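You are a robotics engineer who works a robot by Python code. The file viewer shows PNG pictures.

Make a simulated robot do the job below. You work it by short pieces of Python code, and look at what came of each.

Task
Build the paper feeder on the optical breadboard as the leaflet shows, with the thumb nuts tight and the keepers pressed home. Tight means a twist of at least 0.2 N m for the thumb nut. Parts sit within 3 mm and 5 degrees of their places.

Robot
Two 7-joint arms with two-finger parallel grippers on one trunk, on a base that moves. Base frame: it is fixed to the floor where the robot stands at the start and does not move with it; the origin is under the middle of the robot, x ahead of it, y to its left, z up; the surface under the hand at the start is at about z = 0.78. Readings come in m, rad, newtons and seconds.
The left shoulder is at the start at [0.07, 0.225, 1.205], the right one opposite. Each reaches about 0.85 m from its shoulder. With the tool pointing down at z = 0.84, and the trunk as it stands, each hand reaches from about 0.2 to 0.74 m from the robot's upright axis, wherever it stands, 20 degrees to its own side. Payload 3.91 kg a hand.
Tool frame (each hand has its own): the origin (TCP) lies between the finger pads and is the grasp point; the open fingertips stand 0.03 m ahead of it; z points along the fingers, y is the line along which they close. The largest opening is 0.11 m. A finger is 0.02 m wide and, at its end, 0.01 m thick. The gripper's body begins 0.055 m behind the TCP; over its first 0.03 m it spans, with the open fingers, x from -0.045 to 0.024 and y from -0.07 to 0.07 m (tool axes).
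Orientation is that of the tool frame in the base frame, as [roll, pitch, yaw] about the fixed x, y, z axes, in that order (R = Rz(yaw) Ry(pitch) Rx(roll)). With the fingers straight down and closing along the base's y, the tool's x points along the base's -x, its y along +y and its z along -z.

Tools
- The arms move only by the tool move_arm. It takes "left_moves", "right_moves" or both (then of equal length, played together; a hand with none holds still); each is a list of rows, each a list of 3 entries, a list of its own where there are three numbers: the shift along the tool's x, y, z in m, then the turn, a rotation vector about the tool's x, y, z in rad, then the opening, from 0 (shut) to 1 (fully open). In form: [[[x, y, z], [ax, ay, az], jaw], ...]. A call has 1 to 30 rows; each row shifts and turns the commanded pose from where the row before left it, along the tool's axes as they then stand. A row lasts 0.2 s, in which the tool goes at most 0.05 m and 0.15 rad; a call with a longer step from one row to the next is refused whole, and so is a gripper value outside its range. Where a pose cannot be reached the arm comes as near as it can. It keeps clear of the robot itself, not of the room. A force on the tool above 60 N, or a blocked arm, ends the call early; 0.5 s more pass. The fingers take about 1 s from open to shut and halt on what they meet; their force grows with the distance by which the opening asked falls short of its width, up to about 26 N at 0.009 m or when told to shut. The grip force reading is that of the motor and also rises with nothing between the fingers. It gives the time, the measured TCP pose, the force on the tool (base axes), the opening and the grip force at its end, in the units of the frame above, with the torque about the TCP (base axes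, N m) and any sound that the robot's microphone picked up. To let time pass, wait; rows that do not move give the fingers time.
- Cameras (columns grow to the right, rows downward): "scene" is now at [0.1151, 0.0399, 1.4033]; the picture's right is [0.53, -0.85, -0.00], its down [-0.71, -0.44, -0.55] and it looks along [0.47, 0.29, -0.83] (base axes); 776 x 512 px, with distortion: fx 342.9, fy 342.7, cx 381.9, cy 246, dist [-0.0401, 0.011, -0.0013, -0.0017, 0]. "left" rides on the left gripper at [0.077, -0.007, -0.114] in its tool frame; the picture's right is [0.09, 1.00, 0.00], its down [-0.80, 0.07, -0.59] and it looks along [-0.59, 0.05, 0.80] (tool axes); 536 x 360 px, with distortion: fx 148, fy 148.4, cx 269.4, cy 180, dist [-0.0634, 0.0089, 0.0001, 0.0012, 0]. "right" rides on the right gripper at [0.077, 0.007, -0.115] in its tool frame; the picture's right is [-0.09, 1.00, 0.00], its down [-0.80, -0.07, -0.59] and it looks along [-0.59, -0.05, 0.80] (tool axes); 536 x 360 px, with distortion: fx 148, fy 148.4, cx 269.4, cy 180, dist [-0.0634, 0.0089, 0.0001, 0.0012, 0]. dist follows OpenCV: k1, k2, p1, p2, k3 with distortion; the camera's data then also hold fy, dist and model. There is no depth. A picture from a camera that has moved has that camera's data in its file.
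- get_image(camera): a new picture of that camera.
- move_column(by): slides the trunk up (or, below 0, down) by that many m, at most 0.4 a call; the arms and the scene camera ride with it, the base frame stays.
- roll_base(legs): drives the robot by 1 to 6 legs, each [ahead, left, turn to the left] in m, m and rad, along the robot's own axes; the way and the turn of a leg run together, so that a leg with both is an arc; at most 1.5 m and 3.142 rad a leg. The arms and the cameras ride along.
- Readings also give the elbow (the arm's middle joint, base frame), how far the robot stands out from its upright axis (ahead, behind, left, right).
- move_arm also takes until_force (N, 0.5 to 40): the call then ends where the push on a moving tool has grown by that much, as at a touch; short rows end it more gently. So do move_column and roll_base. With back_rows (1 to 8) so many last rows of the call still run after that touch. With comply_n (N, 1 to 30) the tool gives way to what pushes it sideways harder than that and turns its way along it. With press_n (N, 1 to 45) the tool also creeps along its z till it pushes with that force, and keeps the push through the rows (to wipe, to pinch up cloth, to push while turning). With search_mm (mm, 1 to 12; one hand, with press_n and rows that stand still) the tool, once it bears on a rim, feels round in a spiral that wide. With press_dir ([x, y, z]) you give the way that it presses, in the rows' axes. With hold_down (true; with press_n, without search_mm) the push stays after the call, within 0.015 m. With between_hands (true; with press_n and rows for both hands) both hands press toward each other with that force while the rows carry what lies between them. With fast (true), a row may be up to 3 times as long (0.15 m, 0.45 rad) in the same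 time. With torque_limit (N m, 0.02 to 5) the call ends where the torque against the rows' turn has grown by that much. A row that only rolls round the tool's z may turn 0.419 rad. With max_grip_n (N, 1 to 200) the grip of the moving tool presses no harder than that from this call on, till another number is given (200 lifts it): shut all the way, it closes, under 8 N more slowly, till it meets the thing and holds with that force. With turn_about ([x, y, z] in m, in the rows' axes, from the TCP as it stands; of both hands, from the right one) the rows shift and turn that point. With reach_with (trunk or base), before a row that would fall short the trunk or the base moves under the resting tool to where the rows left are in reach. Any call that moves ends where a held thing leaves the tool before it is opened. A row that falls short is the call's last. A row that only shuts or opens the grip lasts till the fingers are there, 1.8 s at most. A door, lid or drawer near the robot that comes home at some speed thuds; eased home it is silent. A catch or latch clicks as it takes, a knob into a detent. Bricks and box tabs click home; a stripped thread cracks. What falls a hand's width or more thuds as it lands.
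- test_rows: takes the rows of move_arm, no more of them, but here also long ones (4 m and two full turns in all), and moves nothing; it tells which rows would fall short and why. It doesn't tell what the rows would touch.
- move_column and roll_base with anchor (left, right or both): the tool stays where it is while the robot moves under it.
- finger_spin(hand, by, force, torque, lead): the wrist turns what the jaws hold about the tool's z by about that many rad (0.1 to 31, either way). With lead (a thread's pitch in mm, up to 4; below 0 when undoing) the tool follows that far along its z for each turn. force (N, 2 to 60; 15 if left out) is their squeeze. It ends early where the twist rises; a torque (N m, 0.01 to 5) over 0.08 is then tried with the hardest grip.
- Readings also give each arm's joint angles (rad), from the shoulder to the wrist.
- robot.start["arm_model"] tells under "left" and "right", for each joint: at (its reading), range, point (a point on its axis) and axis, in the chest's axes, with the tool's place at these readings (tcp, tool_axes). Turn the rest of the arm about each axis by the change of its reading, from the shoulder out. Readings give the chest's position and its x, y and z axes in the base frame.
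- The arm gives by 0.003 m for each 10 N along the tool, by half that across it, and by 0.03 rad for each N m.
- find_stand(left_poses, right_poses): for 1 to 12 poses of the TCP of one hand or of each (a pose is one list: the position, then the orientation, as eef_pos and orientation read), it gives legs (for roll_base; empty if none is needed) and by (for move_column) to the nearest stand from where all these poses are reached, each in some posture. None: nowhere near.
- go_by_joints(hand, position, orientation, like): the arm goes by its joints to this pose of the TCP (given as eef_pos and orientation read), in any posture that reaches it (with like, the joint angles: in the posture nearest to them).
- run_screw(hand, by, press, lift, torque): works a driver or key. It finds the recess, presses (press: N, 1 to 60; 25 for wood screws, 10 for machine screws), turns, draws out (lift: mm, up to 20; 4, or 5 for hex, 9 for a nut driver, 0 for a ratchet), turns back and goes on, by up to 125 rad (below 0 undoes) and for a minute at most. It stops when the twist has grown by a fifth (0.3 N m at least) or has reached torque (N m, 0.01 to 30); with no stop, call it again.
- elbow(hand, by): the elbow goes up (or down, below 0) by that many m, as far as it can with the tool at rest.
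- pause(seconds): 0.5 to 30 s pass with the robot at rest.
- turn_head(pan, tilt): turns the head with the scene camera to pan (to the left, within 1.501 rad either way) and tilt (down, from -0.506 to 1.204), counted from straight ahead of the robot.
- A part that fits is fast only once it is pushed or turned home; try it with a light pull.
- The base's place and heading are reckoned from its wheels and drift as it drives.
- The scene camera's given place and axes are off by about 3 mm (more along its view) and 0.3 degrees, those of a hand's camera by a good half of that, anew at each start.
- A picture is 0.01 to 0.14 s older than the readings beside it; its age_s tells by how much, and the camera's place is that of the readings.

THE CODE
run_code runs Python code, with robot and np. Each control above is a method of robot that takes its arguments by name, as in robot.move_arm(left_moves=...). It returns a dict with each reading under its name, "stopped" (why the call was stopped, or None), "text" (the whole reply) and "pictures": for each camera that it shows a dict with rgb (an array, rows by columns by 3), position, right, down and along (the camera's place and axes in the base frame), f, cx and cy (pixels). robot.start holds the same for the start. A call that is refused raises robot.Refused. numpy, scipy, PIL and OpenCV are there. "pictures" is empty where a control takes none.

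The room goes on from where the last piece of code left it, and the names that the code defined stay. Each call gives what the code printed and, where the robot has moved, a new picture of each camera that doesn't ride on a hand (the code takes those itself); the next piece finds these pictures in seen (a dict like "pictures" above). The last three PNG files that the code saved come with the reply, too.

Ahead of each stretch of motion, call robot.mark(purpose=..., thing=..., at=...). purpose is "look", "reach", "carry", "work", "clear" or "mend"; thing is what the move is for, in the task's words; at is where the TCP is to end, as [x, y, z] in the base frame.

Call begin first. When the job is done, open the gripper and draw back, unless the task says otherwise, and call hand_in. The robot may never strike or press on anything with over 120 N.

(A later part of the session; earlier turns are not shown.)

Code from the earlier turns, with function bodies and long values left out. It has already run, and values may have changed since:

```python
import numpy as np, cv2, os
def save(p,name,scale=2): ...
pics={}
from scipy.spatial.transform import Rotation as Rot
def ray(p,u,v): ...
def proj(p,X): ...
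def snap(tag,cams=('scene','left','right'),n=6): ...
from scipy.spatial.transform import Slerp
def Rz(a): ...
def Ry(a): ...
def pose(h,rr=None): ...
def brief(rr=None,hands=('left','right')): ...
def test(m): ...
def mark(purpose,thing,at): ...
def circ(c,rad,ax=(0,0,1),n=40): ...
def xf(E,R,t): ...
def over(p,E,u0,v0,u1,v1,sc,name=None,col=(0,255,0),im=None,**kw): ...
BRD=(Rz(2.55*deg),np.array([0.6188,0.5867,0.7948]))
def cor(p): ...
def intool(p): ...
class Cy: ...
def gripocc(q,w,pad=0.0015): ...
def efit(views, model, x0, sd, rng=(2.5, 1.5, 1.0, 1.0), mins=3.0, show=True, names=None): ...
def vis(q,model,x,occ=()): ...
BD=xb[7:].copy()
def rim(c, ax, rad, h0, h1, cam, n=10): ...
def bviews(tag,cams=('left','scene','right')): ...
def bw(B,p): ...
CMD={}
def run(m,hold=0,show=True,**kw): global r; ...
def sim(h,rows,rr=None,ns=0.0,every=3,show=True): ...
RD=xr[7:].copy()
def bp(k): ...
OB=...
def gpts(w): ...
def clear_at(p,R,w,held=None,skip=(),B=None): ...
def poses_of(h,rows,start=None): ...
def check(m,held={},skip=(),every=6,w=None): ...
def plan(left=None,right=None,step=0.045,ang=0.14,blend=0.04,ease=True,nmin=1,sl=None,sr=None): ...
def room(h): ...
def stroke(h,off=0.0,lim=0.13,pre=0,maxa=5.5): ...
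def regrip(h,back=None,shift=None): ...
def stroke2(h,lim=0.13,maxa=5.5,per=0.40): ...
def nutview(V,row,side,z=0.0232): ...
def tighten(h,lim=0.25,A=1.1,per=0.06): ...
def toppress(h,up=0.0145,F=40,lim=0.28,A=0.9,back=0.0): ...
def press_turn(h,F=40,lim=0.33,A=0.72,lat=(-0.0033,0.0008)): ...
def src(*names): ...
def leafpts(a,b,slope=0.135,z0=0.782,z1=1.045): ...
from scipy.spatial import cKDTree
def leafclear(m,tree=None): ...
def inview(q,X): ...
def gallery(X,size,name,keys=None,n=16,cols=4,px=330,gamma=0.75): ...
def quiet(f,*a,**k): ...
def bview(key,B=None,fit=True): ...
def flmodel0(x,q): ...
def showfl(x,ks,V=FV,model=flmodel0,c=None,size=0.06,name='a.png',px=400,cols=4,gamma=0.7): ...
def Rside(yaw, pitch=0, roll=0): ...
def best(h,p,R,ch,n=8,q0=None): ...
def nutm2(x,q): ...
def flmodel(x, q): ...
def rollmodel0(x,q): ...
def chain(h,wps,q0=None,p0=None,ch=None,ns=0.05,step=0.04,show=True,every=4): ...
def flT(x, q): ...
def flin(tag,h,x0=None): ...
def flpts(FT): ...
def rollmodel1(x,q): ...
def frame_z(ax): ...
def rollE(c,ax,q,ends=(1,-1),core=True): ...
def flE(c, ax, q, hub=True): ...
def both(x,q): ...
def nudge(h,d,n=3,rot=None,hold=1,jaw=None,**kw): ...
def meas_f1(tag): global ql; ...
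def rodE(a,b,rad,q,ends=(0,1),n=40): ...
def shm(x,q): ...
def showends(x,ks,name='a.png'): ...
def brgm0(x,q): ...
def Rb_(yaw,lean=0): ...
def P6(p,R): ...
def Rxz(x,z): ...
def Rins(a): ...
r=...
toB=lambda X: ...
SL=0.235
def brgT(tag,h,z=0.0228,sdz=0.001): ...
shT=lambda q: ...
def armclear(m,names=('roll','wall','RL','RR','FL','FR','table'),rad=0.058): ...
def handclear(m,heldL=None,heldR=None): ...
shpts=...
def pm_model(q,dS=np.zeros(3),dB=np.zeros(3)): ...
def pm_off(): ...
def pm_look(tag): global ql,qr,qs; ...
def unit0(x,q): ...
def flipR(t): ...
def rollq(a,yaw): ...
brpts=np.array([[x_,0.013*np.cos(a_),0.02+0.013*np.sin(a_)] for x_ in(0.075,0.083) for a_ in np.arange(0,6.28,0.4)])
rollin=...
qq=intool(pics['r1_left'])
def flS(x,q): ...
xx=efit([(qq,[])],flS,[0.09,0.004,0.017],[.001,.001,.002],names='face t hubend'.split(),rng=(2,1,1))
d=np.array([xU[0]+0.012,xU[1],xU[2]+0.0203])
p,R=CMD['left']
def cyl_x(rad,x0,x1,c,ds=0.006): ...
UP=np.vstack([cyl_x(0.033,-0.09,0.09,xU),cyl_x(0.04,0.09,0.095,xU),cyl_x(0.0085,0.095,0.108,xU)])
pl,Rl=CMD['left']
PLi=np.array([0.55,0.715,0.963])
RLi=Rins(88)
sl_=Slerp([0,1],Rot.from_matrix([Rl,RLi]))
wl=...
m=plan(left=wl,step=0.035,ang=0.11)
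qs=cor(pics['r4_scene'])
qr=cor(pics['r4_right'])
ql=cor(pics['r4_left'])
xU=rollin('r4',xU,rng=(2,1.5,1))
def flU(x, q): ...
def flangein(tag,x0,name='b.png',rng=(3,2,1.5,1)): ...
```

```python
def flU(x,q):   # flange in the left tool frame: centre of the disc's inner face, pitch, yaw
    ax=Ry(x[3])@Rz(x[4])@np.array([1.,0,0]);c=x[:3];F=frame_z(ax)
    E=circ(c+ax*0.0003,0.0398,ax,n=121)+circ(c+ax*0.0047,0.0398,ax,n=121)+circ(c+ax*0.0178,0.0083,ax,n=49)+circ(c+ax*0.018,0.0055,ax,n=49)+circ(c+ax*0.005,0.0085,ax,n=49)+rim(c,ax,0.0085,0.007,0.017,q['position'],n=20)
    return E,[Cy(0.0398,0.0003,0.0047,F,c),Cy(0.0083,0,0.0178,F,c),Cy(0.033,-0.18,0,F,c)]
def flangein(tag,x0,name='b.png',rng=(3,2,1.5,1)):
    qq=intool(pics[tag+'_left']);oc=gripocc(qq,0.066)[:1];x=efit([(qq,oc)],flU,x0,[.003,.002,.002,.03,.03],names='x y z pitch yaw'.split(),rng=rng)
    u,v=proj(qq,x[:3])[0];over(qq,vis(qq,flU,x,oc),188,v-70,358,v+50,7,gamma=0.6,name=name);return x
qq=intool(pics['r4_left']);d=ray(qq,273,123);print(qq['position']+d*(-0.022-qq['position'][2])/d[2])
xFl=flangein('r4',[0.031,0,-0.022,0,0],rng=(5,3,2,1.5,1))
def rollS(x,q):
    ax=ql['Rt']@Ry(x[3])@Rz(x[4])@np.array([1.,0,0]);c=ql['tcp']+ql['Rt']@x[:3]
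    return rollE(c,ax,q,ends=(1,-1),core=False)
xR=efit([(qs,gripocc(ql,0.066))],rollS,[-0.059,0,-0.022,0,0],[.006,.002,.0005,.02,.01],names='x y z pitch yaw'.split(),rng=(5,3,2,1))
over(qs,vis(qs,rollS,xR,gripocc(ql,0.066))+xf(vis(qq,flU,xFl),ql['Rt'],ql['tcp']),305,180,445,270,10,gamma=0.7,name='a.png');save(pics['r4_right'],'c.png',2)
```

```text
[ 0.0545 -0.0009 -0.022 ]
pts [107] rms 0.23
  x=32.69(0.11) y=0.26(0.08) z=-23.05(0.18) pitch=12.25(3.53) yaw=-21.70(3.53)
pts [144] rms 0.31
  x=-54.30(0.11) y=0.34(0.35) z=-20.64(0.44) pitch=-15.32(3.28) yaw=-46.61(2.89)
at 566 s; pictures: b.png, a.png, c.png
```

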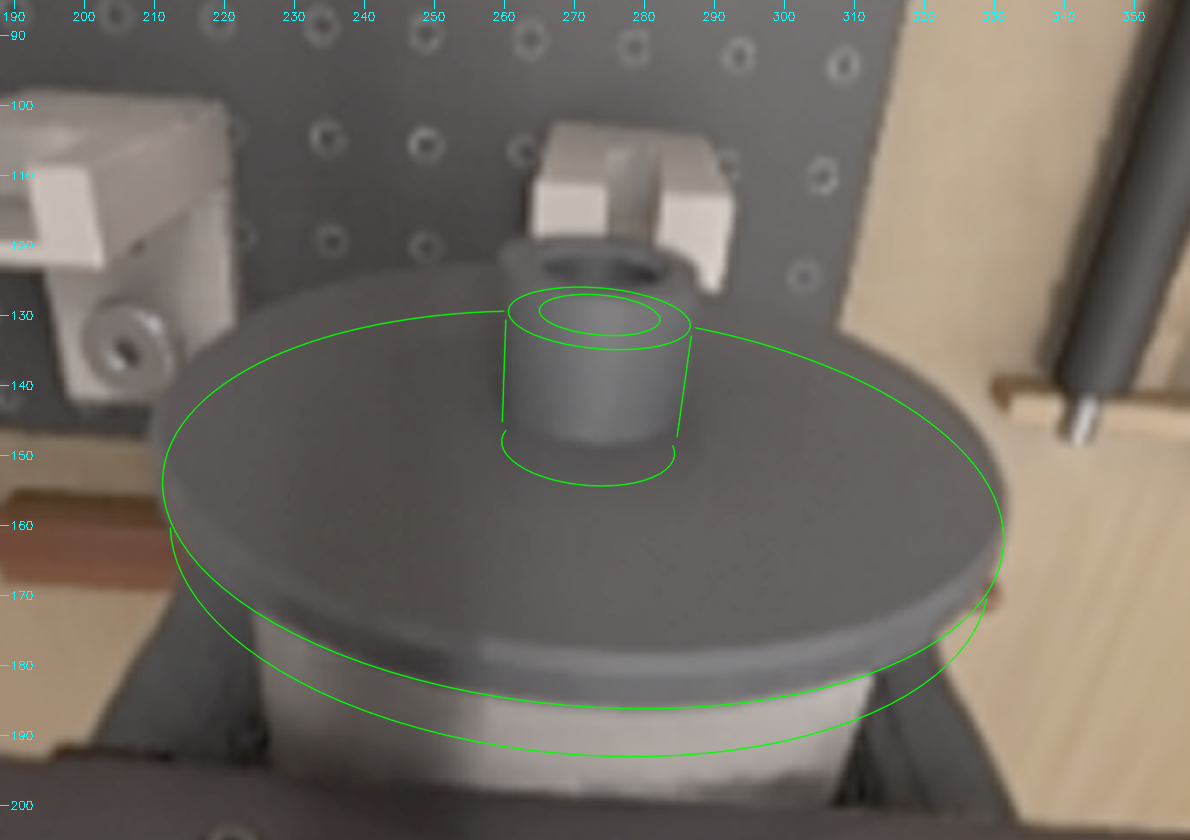

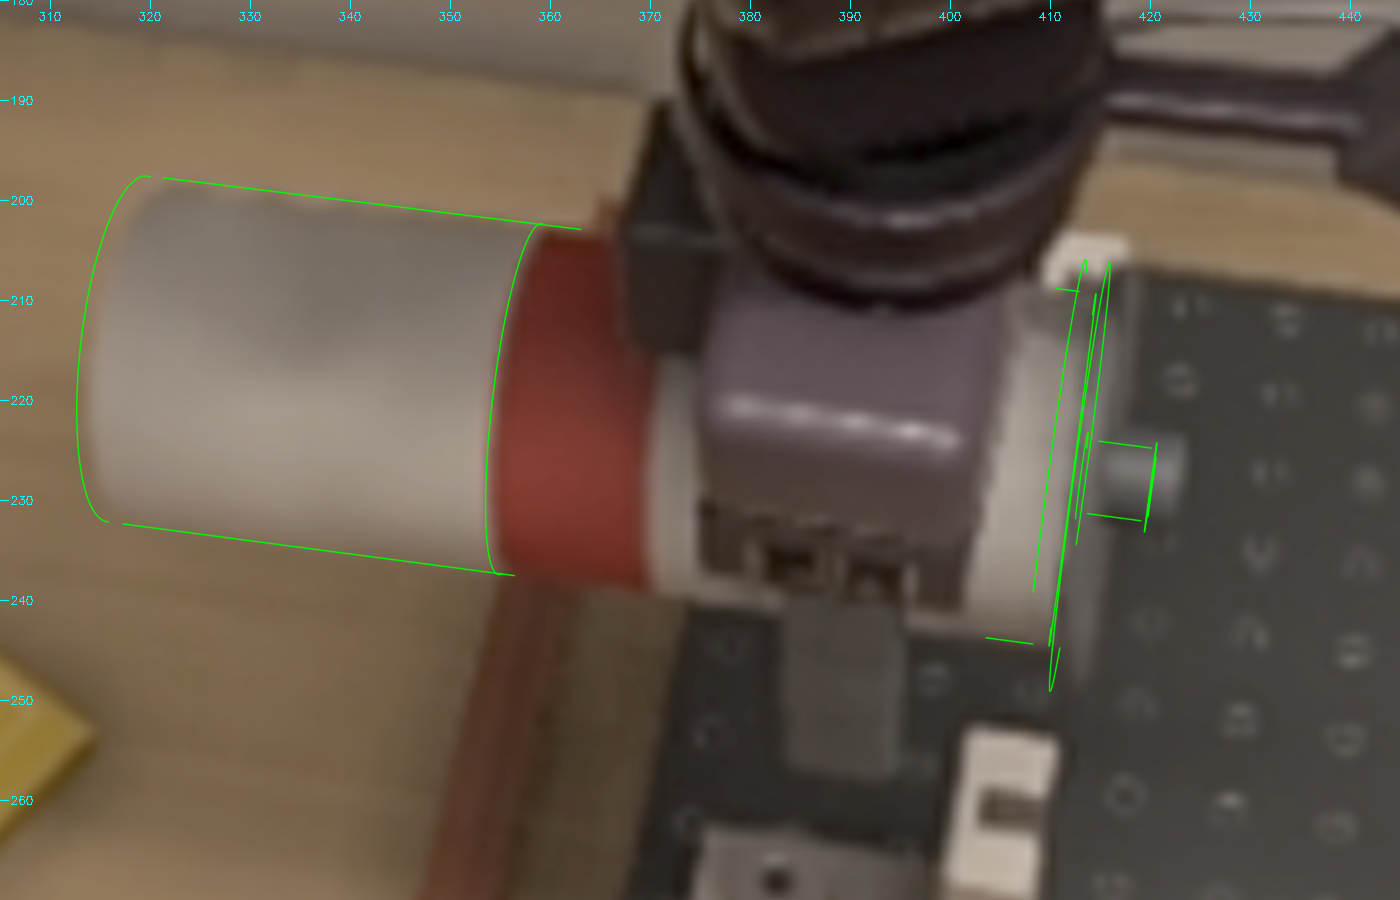

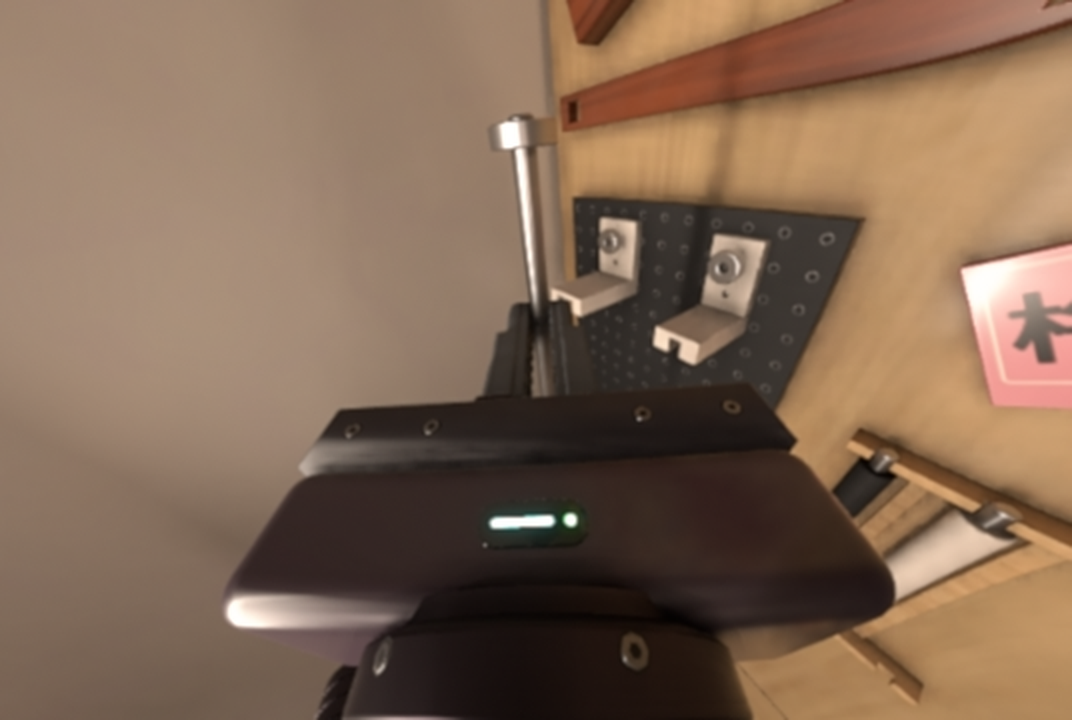

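```python
xFl=flangein('r4',[0.0375,0,-0.023,0,0],rng=(2,1.5,1),name='a.png')
r=robot.pause(seconds=2);brief(hands=('left',));print(r['left_mean force'])
snap('r5');xFl2=flangein('r5',xFl,rng=(2,1.5,1))
qs=cor(pics['r5_scene']);ql=cor(pics['r5_left'])
xR2=efit([(qs,gripocc(ql,0.066))],rollS,[-0.0525,0,-0.022,0,0],[.003,.002,.0005,.02,.002],names='x y z pitch yaw'.split(),rng=(2,1.5,1))
```

```text
pts [200] rms 0.27
  x=37.44(0.05) y=-0.45(0.05) z=-22.62(0.11) pitch=31.52(1.91) yaw=1.00(1.63)
t 568.1 stopped None
  left [0.5495 0.7147 0.9616] rpy* [-1.92  0.11 90.1 ] F [0.8, 0.0, -2.2] M [-0.13, -0.04, -0.01] w 0.0658 gf 25.9 q [ 1.39  0.39 -1.57  1.48 -1.46 -0.19 -2.06]
[0.07, 0.17, -2.66]
pts [198] rms 0.28
  x=37.45(0.05) y=-0.46(0.05) z=-22.65(0.11) pitch=30.87(1.89) yaw=0.73(1.60)
pts [163] rms 0.23
  x=-51.58(0.12) y=0.38(0.29) z=-21.03(0.37) pitch=62.69(3.30) yaw=0.67(1.61)
at 568 s; pictures: scene, a.png, b.png
```

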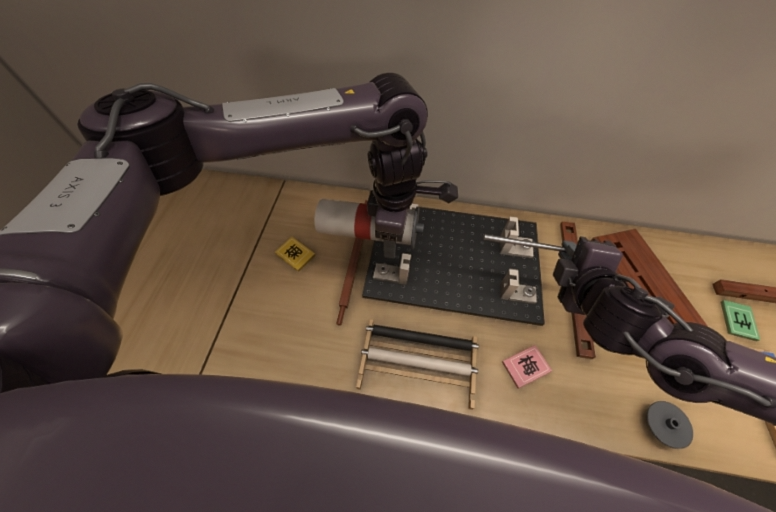

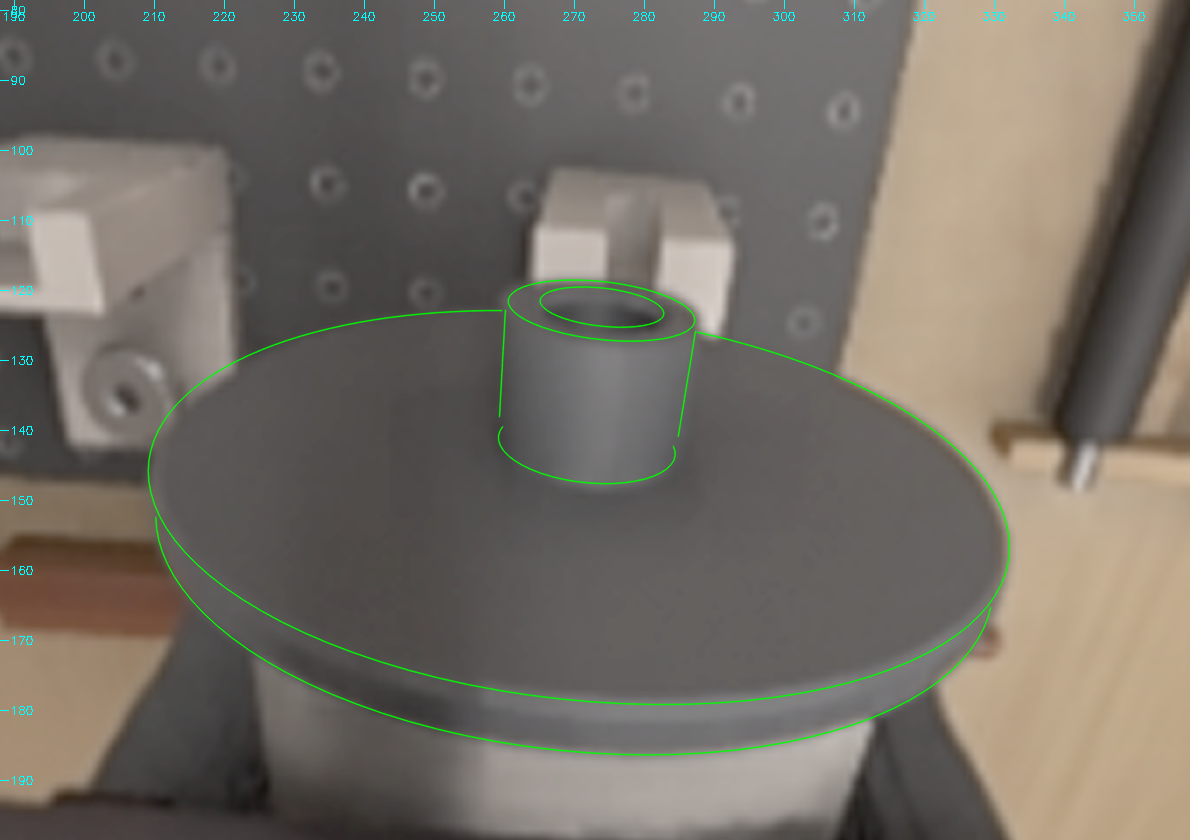

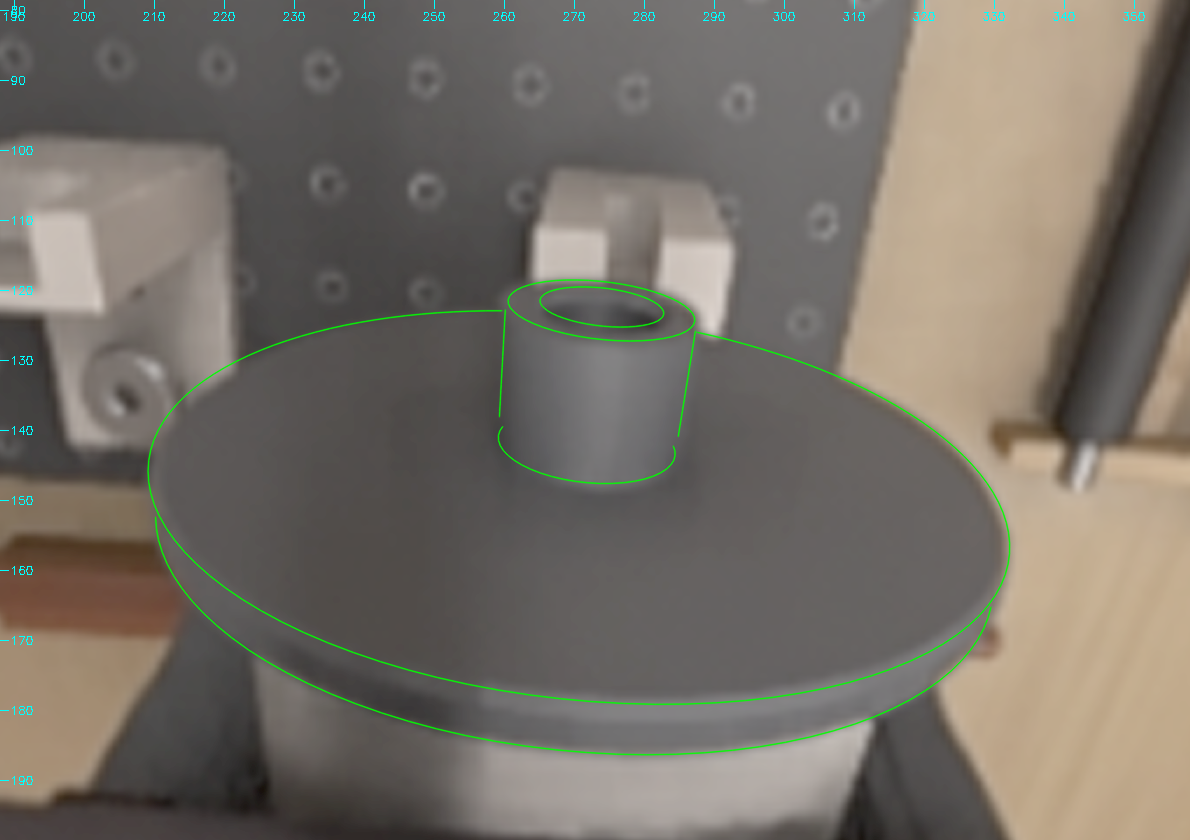

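```python
print(RD,BD)
PIT=0.058;AXZ=0.1045
hubT=np.array([0.0375,-0.0004,-0.0227])+0.018*Ry(0.031)[:,0]      # hub end in the left tool
cenT=np.array([-0.0523,0,-0.0227+0.09*PIT]);axT=Ry(PIT)[:,0]
RLr=BRD[0]@Rins(90)@Ry(-PIT);print(RLr@axT)
PLr=bw(BRD,[-0.075,0.045,AXZ])-RLr@cenT
LEAN=26;RRi=BRD[0]@Rins(LEAN);tipT=np.array([-0.1495,0,0.020])
hub=PLr+RLr@hubT;ey=BRD[0][:,1]
PRi=hub-ey*0.035-RRi@tipT
UP=np.vstack([cyl_x(0.033,-0.09,0.09,[0,0,0]),cyl_x(0.04,0.09,0.095,[0,0,0]),cyl_x(0.0085,0.095,0.108,[0,0,0])])@Ry(PIT).T+cenT
SP=np.vstack([shpts,brpts])
for s_ in('FL','FR','RL','RR'): pass
OB['nutFR']=[Cy(0.013,0,0.025,t=[-0.075,-0.1625,0])];OB['nutRR']=[Cy(0.013,0,0.025,t=[0.05,-0.1625,0])]
pl,Rl=CMD['left'];pr,Rr=CMD['right']
m=plan(left=[(PLr+[0,0.03,0.05],RLr),(PLr+[0,0,0.008],)],right=[(PRi+[0,-0.01,0.045],RRi),(PRi+[0,0,0.008],)],step=0.022)
check(m,held={'left':UP,'right':SP},every=4,w={'left':0.066,'right':0.01});handclear(m,heldL=UP,heldR=SP)
# the later stroke
CMDs=dict(CMD);m2=plan(left=[(PLr+[0,0,0.008],RLr),(PLr,)],right=[(PRi+[0,0,0.008],RRi),(PRi,),(PRi+ey*0.16,)],step=0.03,blend=0.001);test({'right_moves':m2['right_moves']});sim('right',m2['right_moves'],every=4)
A=gpts(0.066);B=gpts(0.01)
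for s_ in(0.11,0.125,0.135):
    P=PRi+ey*(0.035+s_);print(s_,{a+'-'+b:round(1000*cKDTree(X@RLr.T+PLr).query(Y@RRi.T+P)[0].min()) for a,X in (A|{'held':UP}).items() for b,Y in B.items()},{k:round(v*1000) for k,v in clear_at(P,RRi,0.018).items() if v<0.025})
```

```text
[ 0.0376  0.0707  0.01   -0.0198  0.0395  0.0573  0.01    0.0438  0.0028] [ 0.0494  0.0831  0.01   -0.0191  0.0394  0.0567  0.0264  0.043   0.0028]
[ 0.0276 -0.9996 -0.    ]
10 rows: every row is in reach
 clearance left {'held-FL': (8, 9)}
 clearance right {}
   3 [0.544 0.644 0.946] [ 1.37  0.14 -1.61  1.26 -1.47 -0.19 -2.  ] e 0.000 elbow [0.42 0.89 1.25]
   7 [0.542 0.575 0.911] [ 1.33 -0.15 -1.68  0.91 -1.41 -0.17 -2.04] e 0.000 elbow [0.41 0.8  1.24]
   9 [0.542 0.561 0.891] [ 1.3  -0.22 -1.72  0.79 -1.37 -0.16 -2.08] e 0.000 elbow [0.4  0.78 1.23]
   3 [0.534 0.349 0.974] [ 1.1   1.39 -2.    2.14  0.51 -0.68 -0.27] e 0.000 elbow [0.18 0.12 1.27]
   7 [0.533 0.314 0.936] [ 1.02  1.36 -2.06  1.98  0.68 -0.52 -0.29] e 0.000 elbow [0.18 0.13 1.26]
   9 [0.533 0.319 0.919] [ 0.99  1.3  -2.08  1.93  0.73 -0.52 -0.29] e 0.000 elbow [0.2  0.13 1.25]
 hands {'Lheld-Rheld': (35, 9)}
11 rows: every row is in reach
   3 [0.533 0.325 0.925] [ 1.01  1.31 -2.08  1.96  0.71 -0.55 -0.29] e 0.000 elbow [0.2  0.13 1.25]
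   7 [0.53  0.416 0.912] [ 0.93  1.04 -2.07  1.94  0.92 -0.75 -0.46] e 0.000 elbow [0.25 0.17 1.2 ]
   10 [0.529 0.478 0.912] [ 0.9   0.85 -2.06  1.92  1.05 -0.89 -0.59] e 0.000 elbow [0.28 0.2  1.17]
0.11 {'body-body': 24, 'body-cam': 116, 'body-fing': 58, 'cam-body': 20, 'cam-cam': 97, 'cam-fing': 39, 'fing-body': 40, 'fing-cam': 135, 'fing-fing': 72, 'held-body': 37, 'held-cam': 129, 'held-fing': 30} {('fing', 'FR'): 11}
0.125 {'body-body': 10, 'body-cam': 103, 'body-fing': 43, 'cam-body': 20, 'cam-cam': 89, 'cam-fing': 40, 'fing-body': 26, 'fing-cam': 123, 'fing-fing': 57, 'held-body': 37, 'held-cam': 120, 'held-fing': 15} {('fing', 'FR'): 13}
0.135 {'body-body': 6, 'body-cam': 96, 'body-fing': 33, 'cam-body': 20, 'cam-cam': 85, 'cam-fing': 41, 'fing-body': 18, 'fing-cam': 115, 'fing-fing': 47, 'held-body': 35, 'held-cam': 115, 'held-fing': 5} {('fing', 'FR'): 21}
at 568 s; pictures: scene
```

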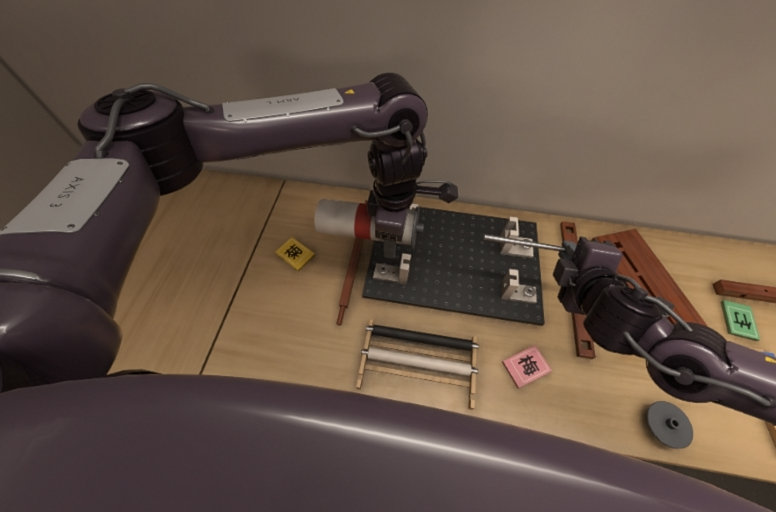

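```python
mark('mend','paper roll',PLr)
run(m,hold=1)
def look_ins(tag,show=True):
    global qs,qr,ql,xFl,xR
    snap(tag);qs=cor(pics[tag+'_scene']);qr=cor(pics[tag+'_right']);ql=cor(pics[tag+'_left'])
    xFl=flangein(tag,xFl,rng=(2,1.5,1),name=None)
    qq=intool(pics[tag+'_left']);a=ql['Rt'].T@(qr['tcp']+qr['Rt']@tipT-ql['tcp']);b=ql['Rt'].T@(qr['tcp']+qr['Rt']@[0.0855,0,0.02]-ql['tcp'])
    hb=xFl[:3]+0.018*Ry(xFl[3])@Rz(xFl[4])@[1,0,0];print('tip-hub kinematic (L tool)',(a-hb)*1000,'shaft dir',np.round((b-a)/SL,4))
    if show:
        over(qq,vis(qq,flU,xFl)+rodE(a,b,0.005,qq)[0],228,20,328,160,8,gamma=0.6,name='a.png')
        u,v=proj(qs,ql['tcp']+ql['Rt']@hb)[0];over(qs,xf(vis(qq,flU,xFl),ql['Rt'],ql['tcp'])+rodE(qr['tcp']+qr['Rt']@tipT,qr['tcp']+qr['Rt']@[0.0855,0,0.02],0.005,qs)[0],u-25,v-25,u+55,v+25,15,gamma=0.6,name='b.png')
    return a,b,hb
a,b,hb=look_ins('i1')
xR=efit([(qs,gripocc(ql,0.066))],rollS,[-0.0523,0,-0.0175,0.058,0],[.003,.001,.001,.02,.002],names='x y z pitch yaw'.split(),rng=(2,1.5,1))
over(qs,vis(qs,rollS,xR,gripocc(ql,0.066)),360,200,500,300,9,gamma=0.7,name='c.png');
V=bviews('i1',('left',));print(V['left']['tcp']+V['left']['Rt']@cenT)
```

```text
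meas-cmd left [ 0.2  1.8 -3.5] [-0.12  0.09 -0.5 ]
  meas-cmd right [-0.2 -1.7 -0.7] [0.06 0.03 0.24]
t 571.2 stopped None
  left [0.5446 0.5649 0.8872] rpy* [ 0.09 -3.21 91.08] F [-0.3, -0.8, -2.2] M [-0.13, 0.01, 0.01] w 0.0658 gf 25.5 q [ 1.47 -0.25 -2.06  0.92 -1.18  0.18 -1.89]
  right [0.5333 0.3198 0.9188] rpy* [-63.98  -0.06  91.82] F [-1.0, 0.0, -1.0] M [-0.04, 0.04, -0.01] w 0.009 gf 26.4 q [ 0.96  1.31 -2.04  1.94  0.72 -0.52 -0.3 ]
  > left joints allow a turn about the tool's z of: [1.396, -5.236]
  > right joints allow a turn about the tool's z of: [3.316, -2.793]
pts [205] rms 0.26
  x=37.37(0.06) y=-0.28(0.05) z=-22.40(0.12) pitch=23.55(2.23) yaw=-3.93(1.63)
tip-hub kinematic (L tool) [37.0237 -1.2375 -4.5334] shaft dir [ 0.9984 -0.0136 -0.0554]
pts [117] rms 0.15
  x=-52.20(0.17) y=-0.87(0.44) z=-18.43(0.70) pitch=50.65(6.48) yaw=-0.12(1.93)
holes 63 rms 0.10 board [0.6182 0.5734 0.7985] rpy [0.13 0.14 1.42]
[-0.0756  0.0456  0.1098]
at 571 s; pictures: scene, a.png, b.png, c.png
```

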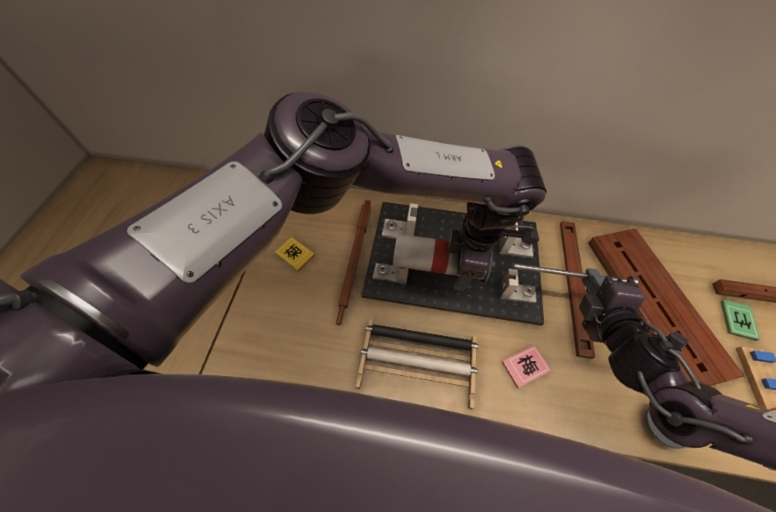

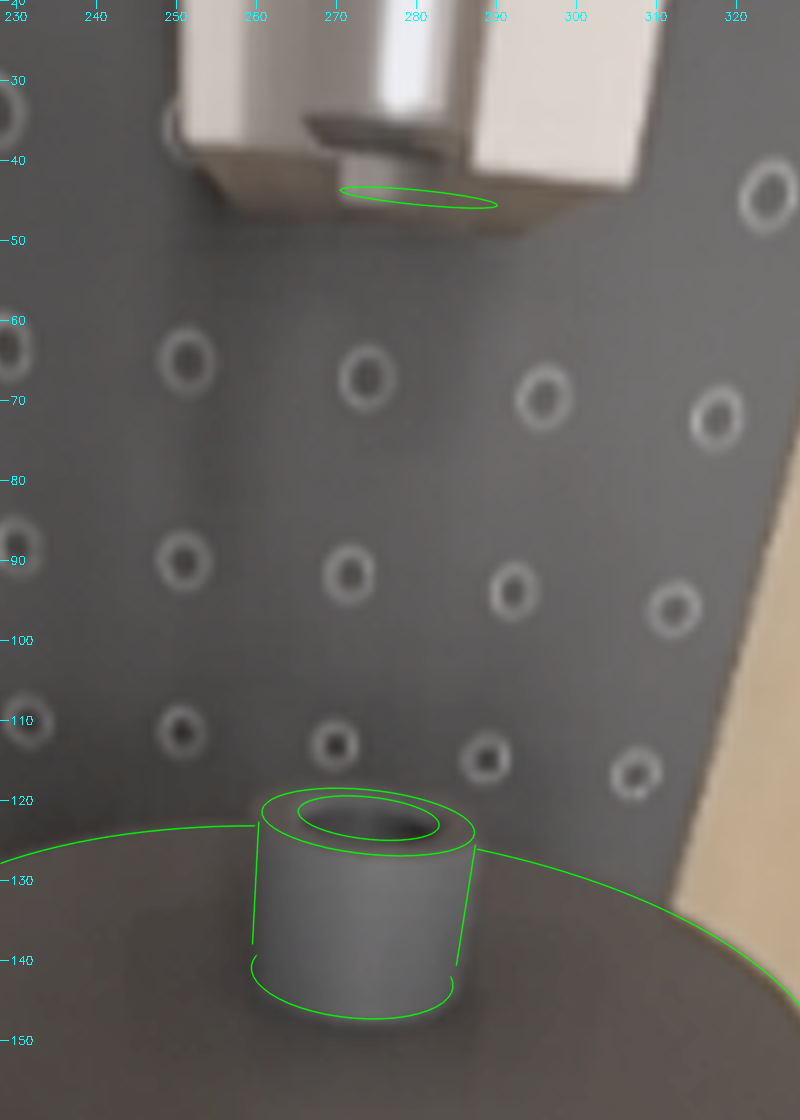

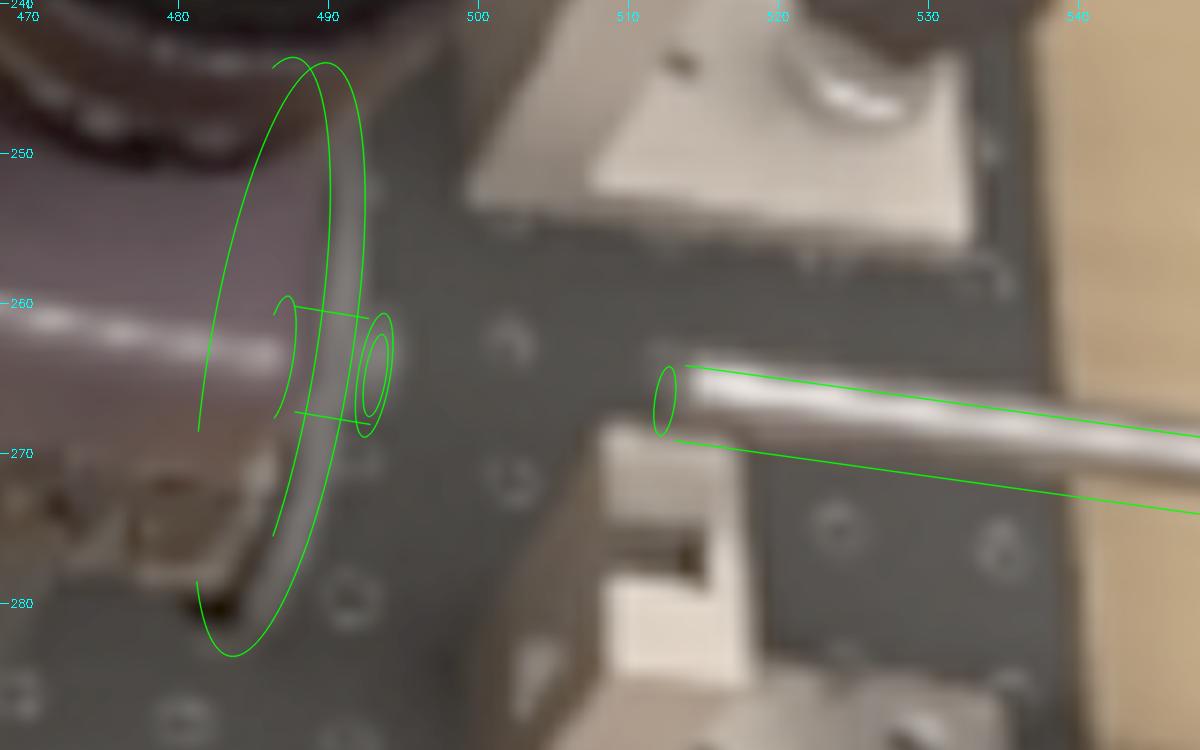

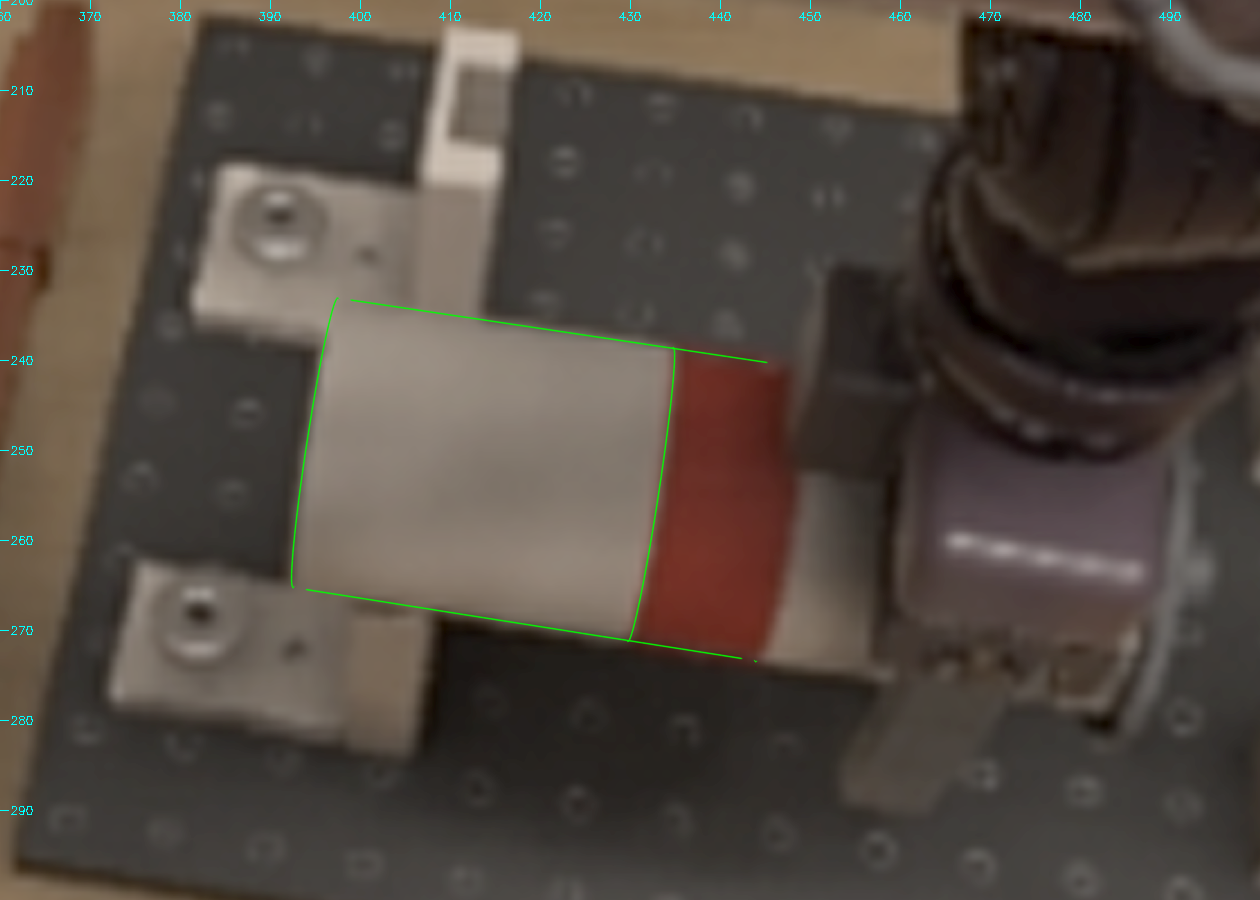

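```python
RtL=pose('left')[1];RtR=pose('right')[1];n=7
dl=RtL.T@np.array([0,0,-0.0085])/n;dr=RtR.T@(ey*0.026+[-0.0025,0,-0.0105])/n
z0=pose('left')[0][2]
run({'left_moves':[[list(map(float,dl)),[0,0,0],0.0]]*n,'right_moves':[[list(map(float,dr)),[0,0,0],0.0]]*n},until_force=1.5)
print('L went',(z0-pose('left')[0][2])*1000)
a,b,hb=look_ins('i2');V=bviews('i2',('left',));print(V['left']['tcp']+V['left']['Rt']@cenT)
```

```text
meas-cmd left [-0.7  1.5 -3. ] [-0.12  0.09 -0.5 ]
  meas-cmd right [-0.3 -1.   0.2] [0.06 0.03 0.24]
t 573.1 stopped None
  left [0.5437 0.5646 0.8792] rpy* [ 0.09 -3.21 91.08] F [0.1, 0.3, -2.5] M [-0.13, 0.0, 0.01] w 0.0658 gf 25.6 q [ 1.46 -0.26 -2.07  0.91 -1.18  0.18 -1.89]
  right [0.5301 0.3465 0.9091] rpy* [-63.98  -0.06  91.82] F [0.2, 0.0, -2.2] M [-0.03, 0.01, 0.01] w 0.009 gf 25.8 q [ 1.    1.23 -2.12  1.94  0.8  -0.59 -0.33]
  > left joints allow a turn about the tool's z of: [1.396, -5.236]
  > right joints allow a turn about the tool's z of: [3.316, -2.793]
L went 8.000000000000007
pts [208] rms 0.26
  x=37.38(0.06) y=-0.32(0.05) z=-22.44(0.12) pitch=22.83(2.19) yaw=-3.81(1.60)
tip-hub kinematic (L tool) [ 9.3446 -1.9159  0.0266] shaft dir [ 0.9984 -0.0109 -0.0554]
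holes 61 rms 0.14 board [0.6165 0.5717 0.7985] rpy [0.16 0.26 1.47]
[-0.076   0.0446  0.1018]
at 573 s; pictures: scene, a.png, b.png
```

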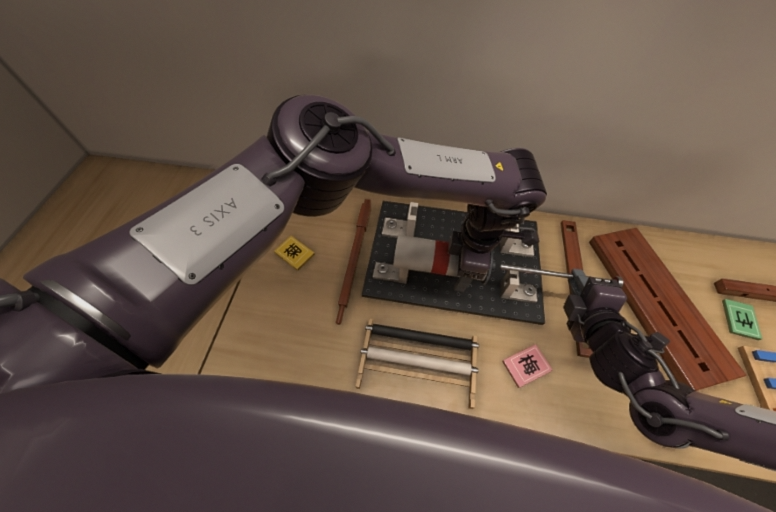

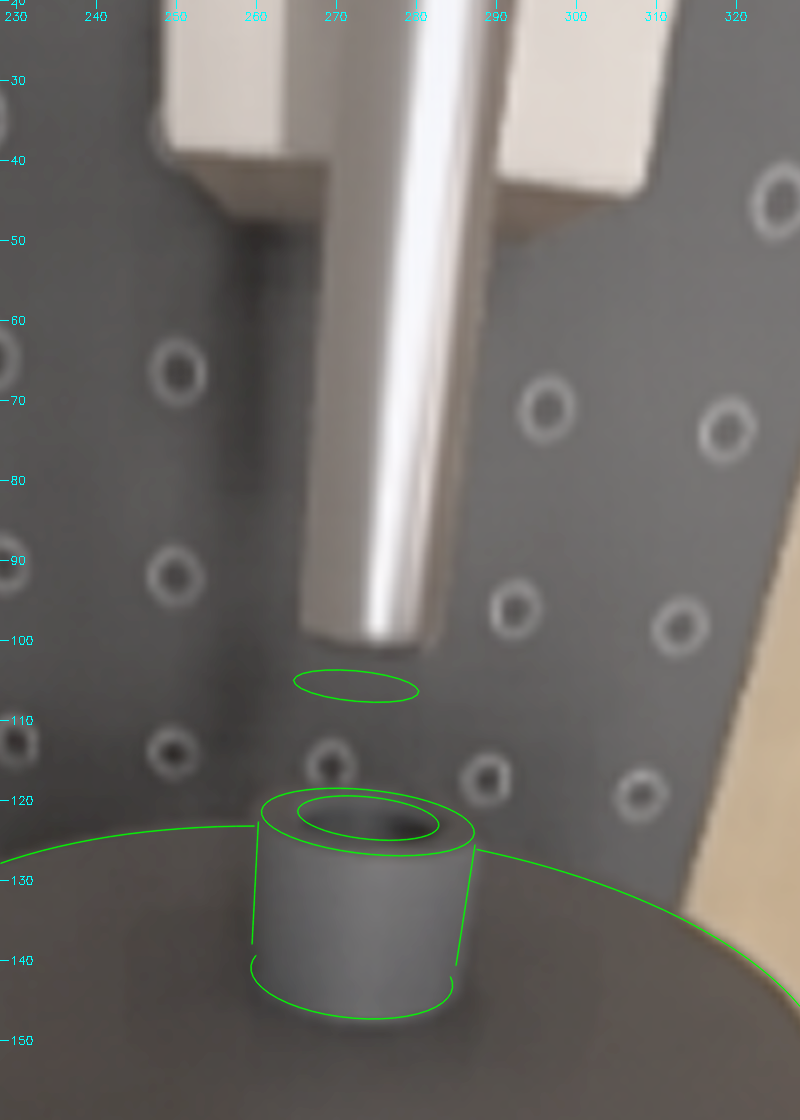

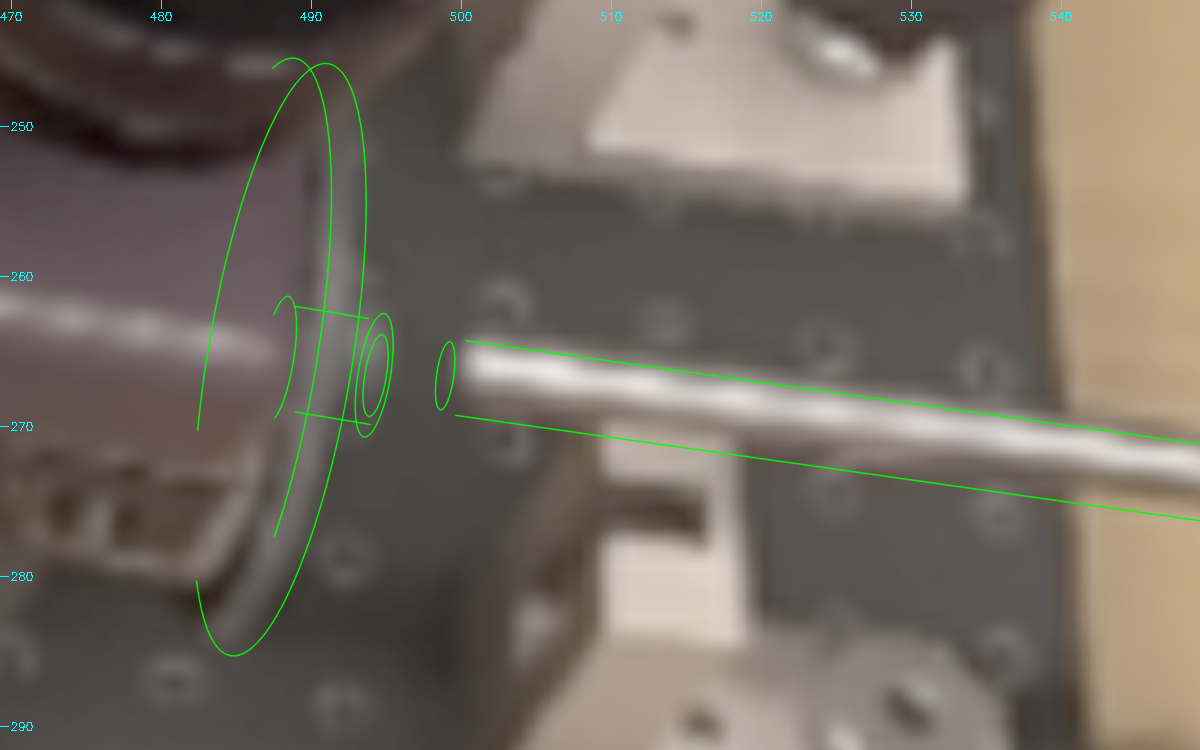

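```python
RtL=pose('left')[1];RtR=pose('right')[1];n=4
dl=RtL.T@np.array([0,0,-0.004])/n;dr=RtR.T@(ey*0.006+[-0.0006,0,-0.004])/n
z0=pose('left')[0][2]
run({'left_moves':[[list(map(float,dl)),[0,0,0],0.0]]*n+[[[0,0,0],[0,0,0],0.0]]*2,'right_moves':[[list(map(float,dr)),[0,0,0],0.0]]*n+[[[0,0,0],[0,0,0],0.0]]*2},until_force=1.5)
print('L went',(z0-pose('left')[0][2])*1000,r.get('left_mean force'))
tipT=np.array([-0.1465,0,0.020])
a,b,hb=look_ins('i3');V=bviews('i3',('left',));print(V['left']['tcp']+V['left']['Rt']@cenT)
```

```text
t 574.4 stopped stopped in row 4 (left hand): the force on the tool changed by as much as was asked; the commanded pose now lies on the row's line, as far along as the tool got
  left [0.5437 0.5648 0.8793] rpy* [ 0.09 -3.44 91.25] F [0.3, 0.1, -2.3] M [-0.09, -0.02, -0.01] w 0.0658 gf 25.8 q [ 1.46 -0.27 -2.08  0.89 -1.18  0.18 -1.89]
  right [0.5305 0.3506 0.905 ] rpy* [-63.98  -0.06  91.82] F [0.2, 0.0, -1.0] M [-0.05, 0.03, 0.03] w 0.009 gf 26.0 q [ 0.99  1.21 -2.12  1.94  0.81 -0.6  -0.34]
  > left joints allow a turn about the tool's z of: [1.396, -5.236]
  > right joints allow a turn about the tool's z of: [3.491, -2.793]
  > stopped in row 4 (left hand): the force on the tool changed by as much as was asked; the commanded pose now lies on the row's line, as far along as the tool got
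L went -0.09999999999998899 None
pts [201] rms 0.25
  x=37.42(0.05) y=-0.33(0.05) z=-22.42(0.11) pitch=18.61(2.10) yaw=-3.46(1.57)
tip-hub kinematic (L tool) [ 7.894  -0.1213  1.3554] shaft dir [ 0.9854 -0.0076 -0.0591]
holes 58 rms 0.09 board [0.6171 0.573  0.7987] rpy [0.15 0.22 1.56]
[-0.0757  0.0445  0.1011]
at 574 s; pictures: scene, a.png, b.png
```

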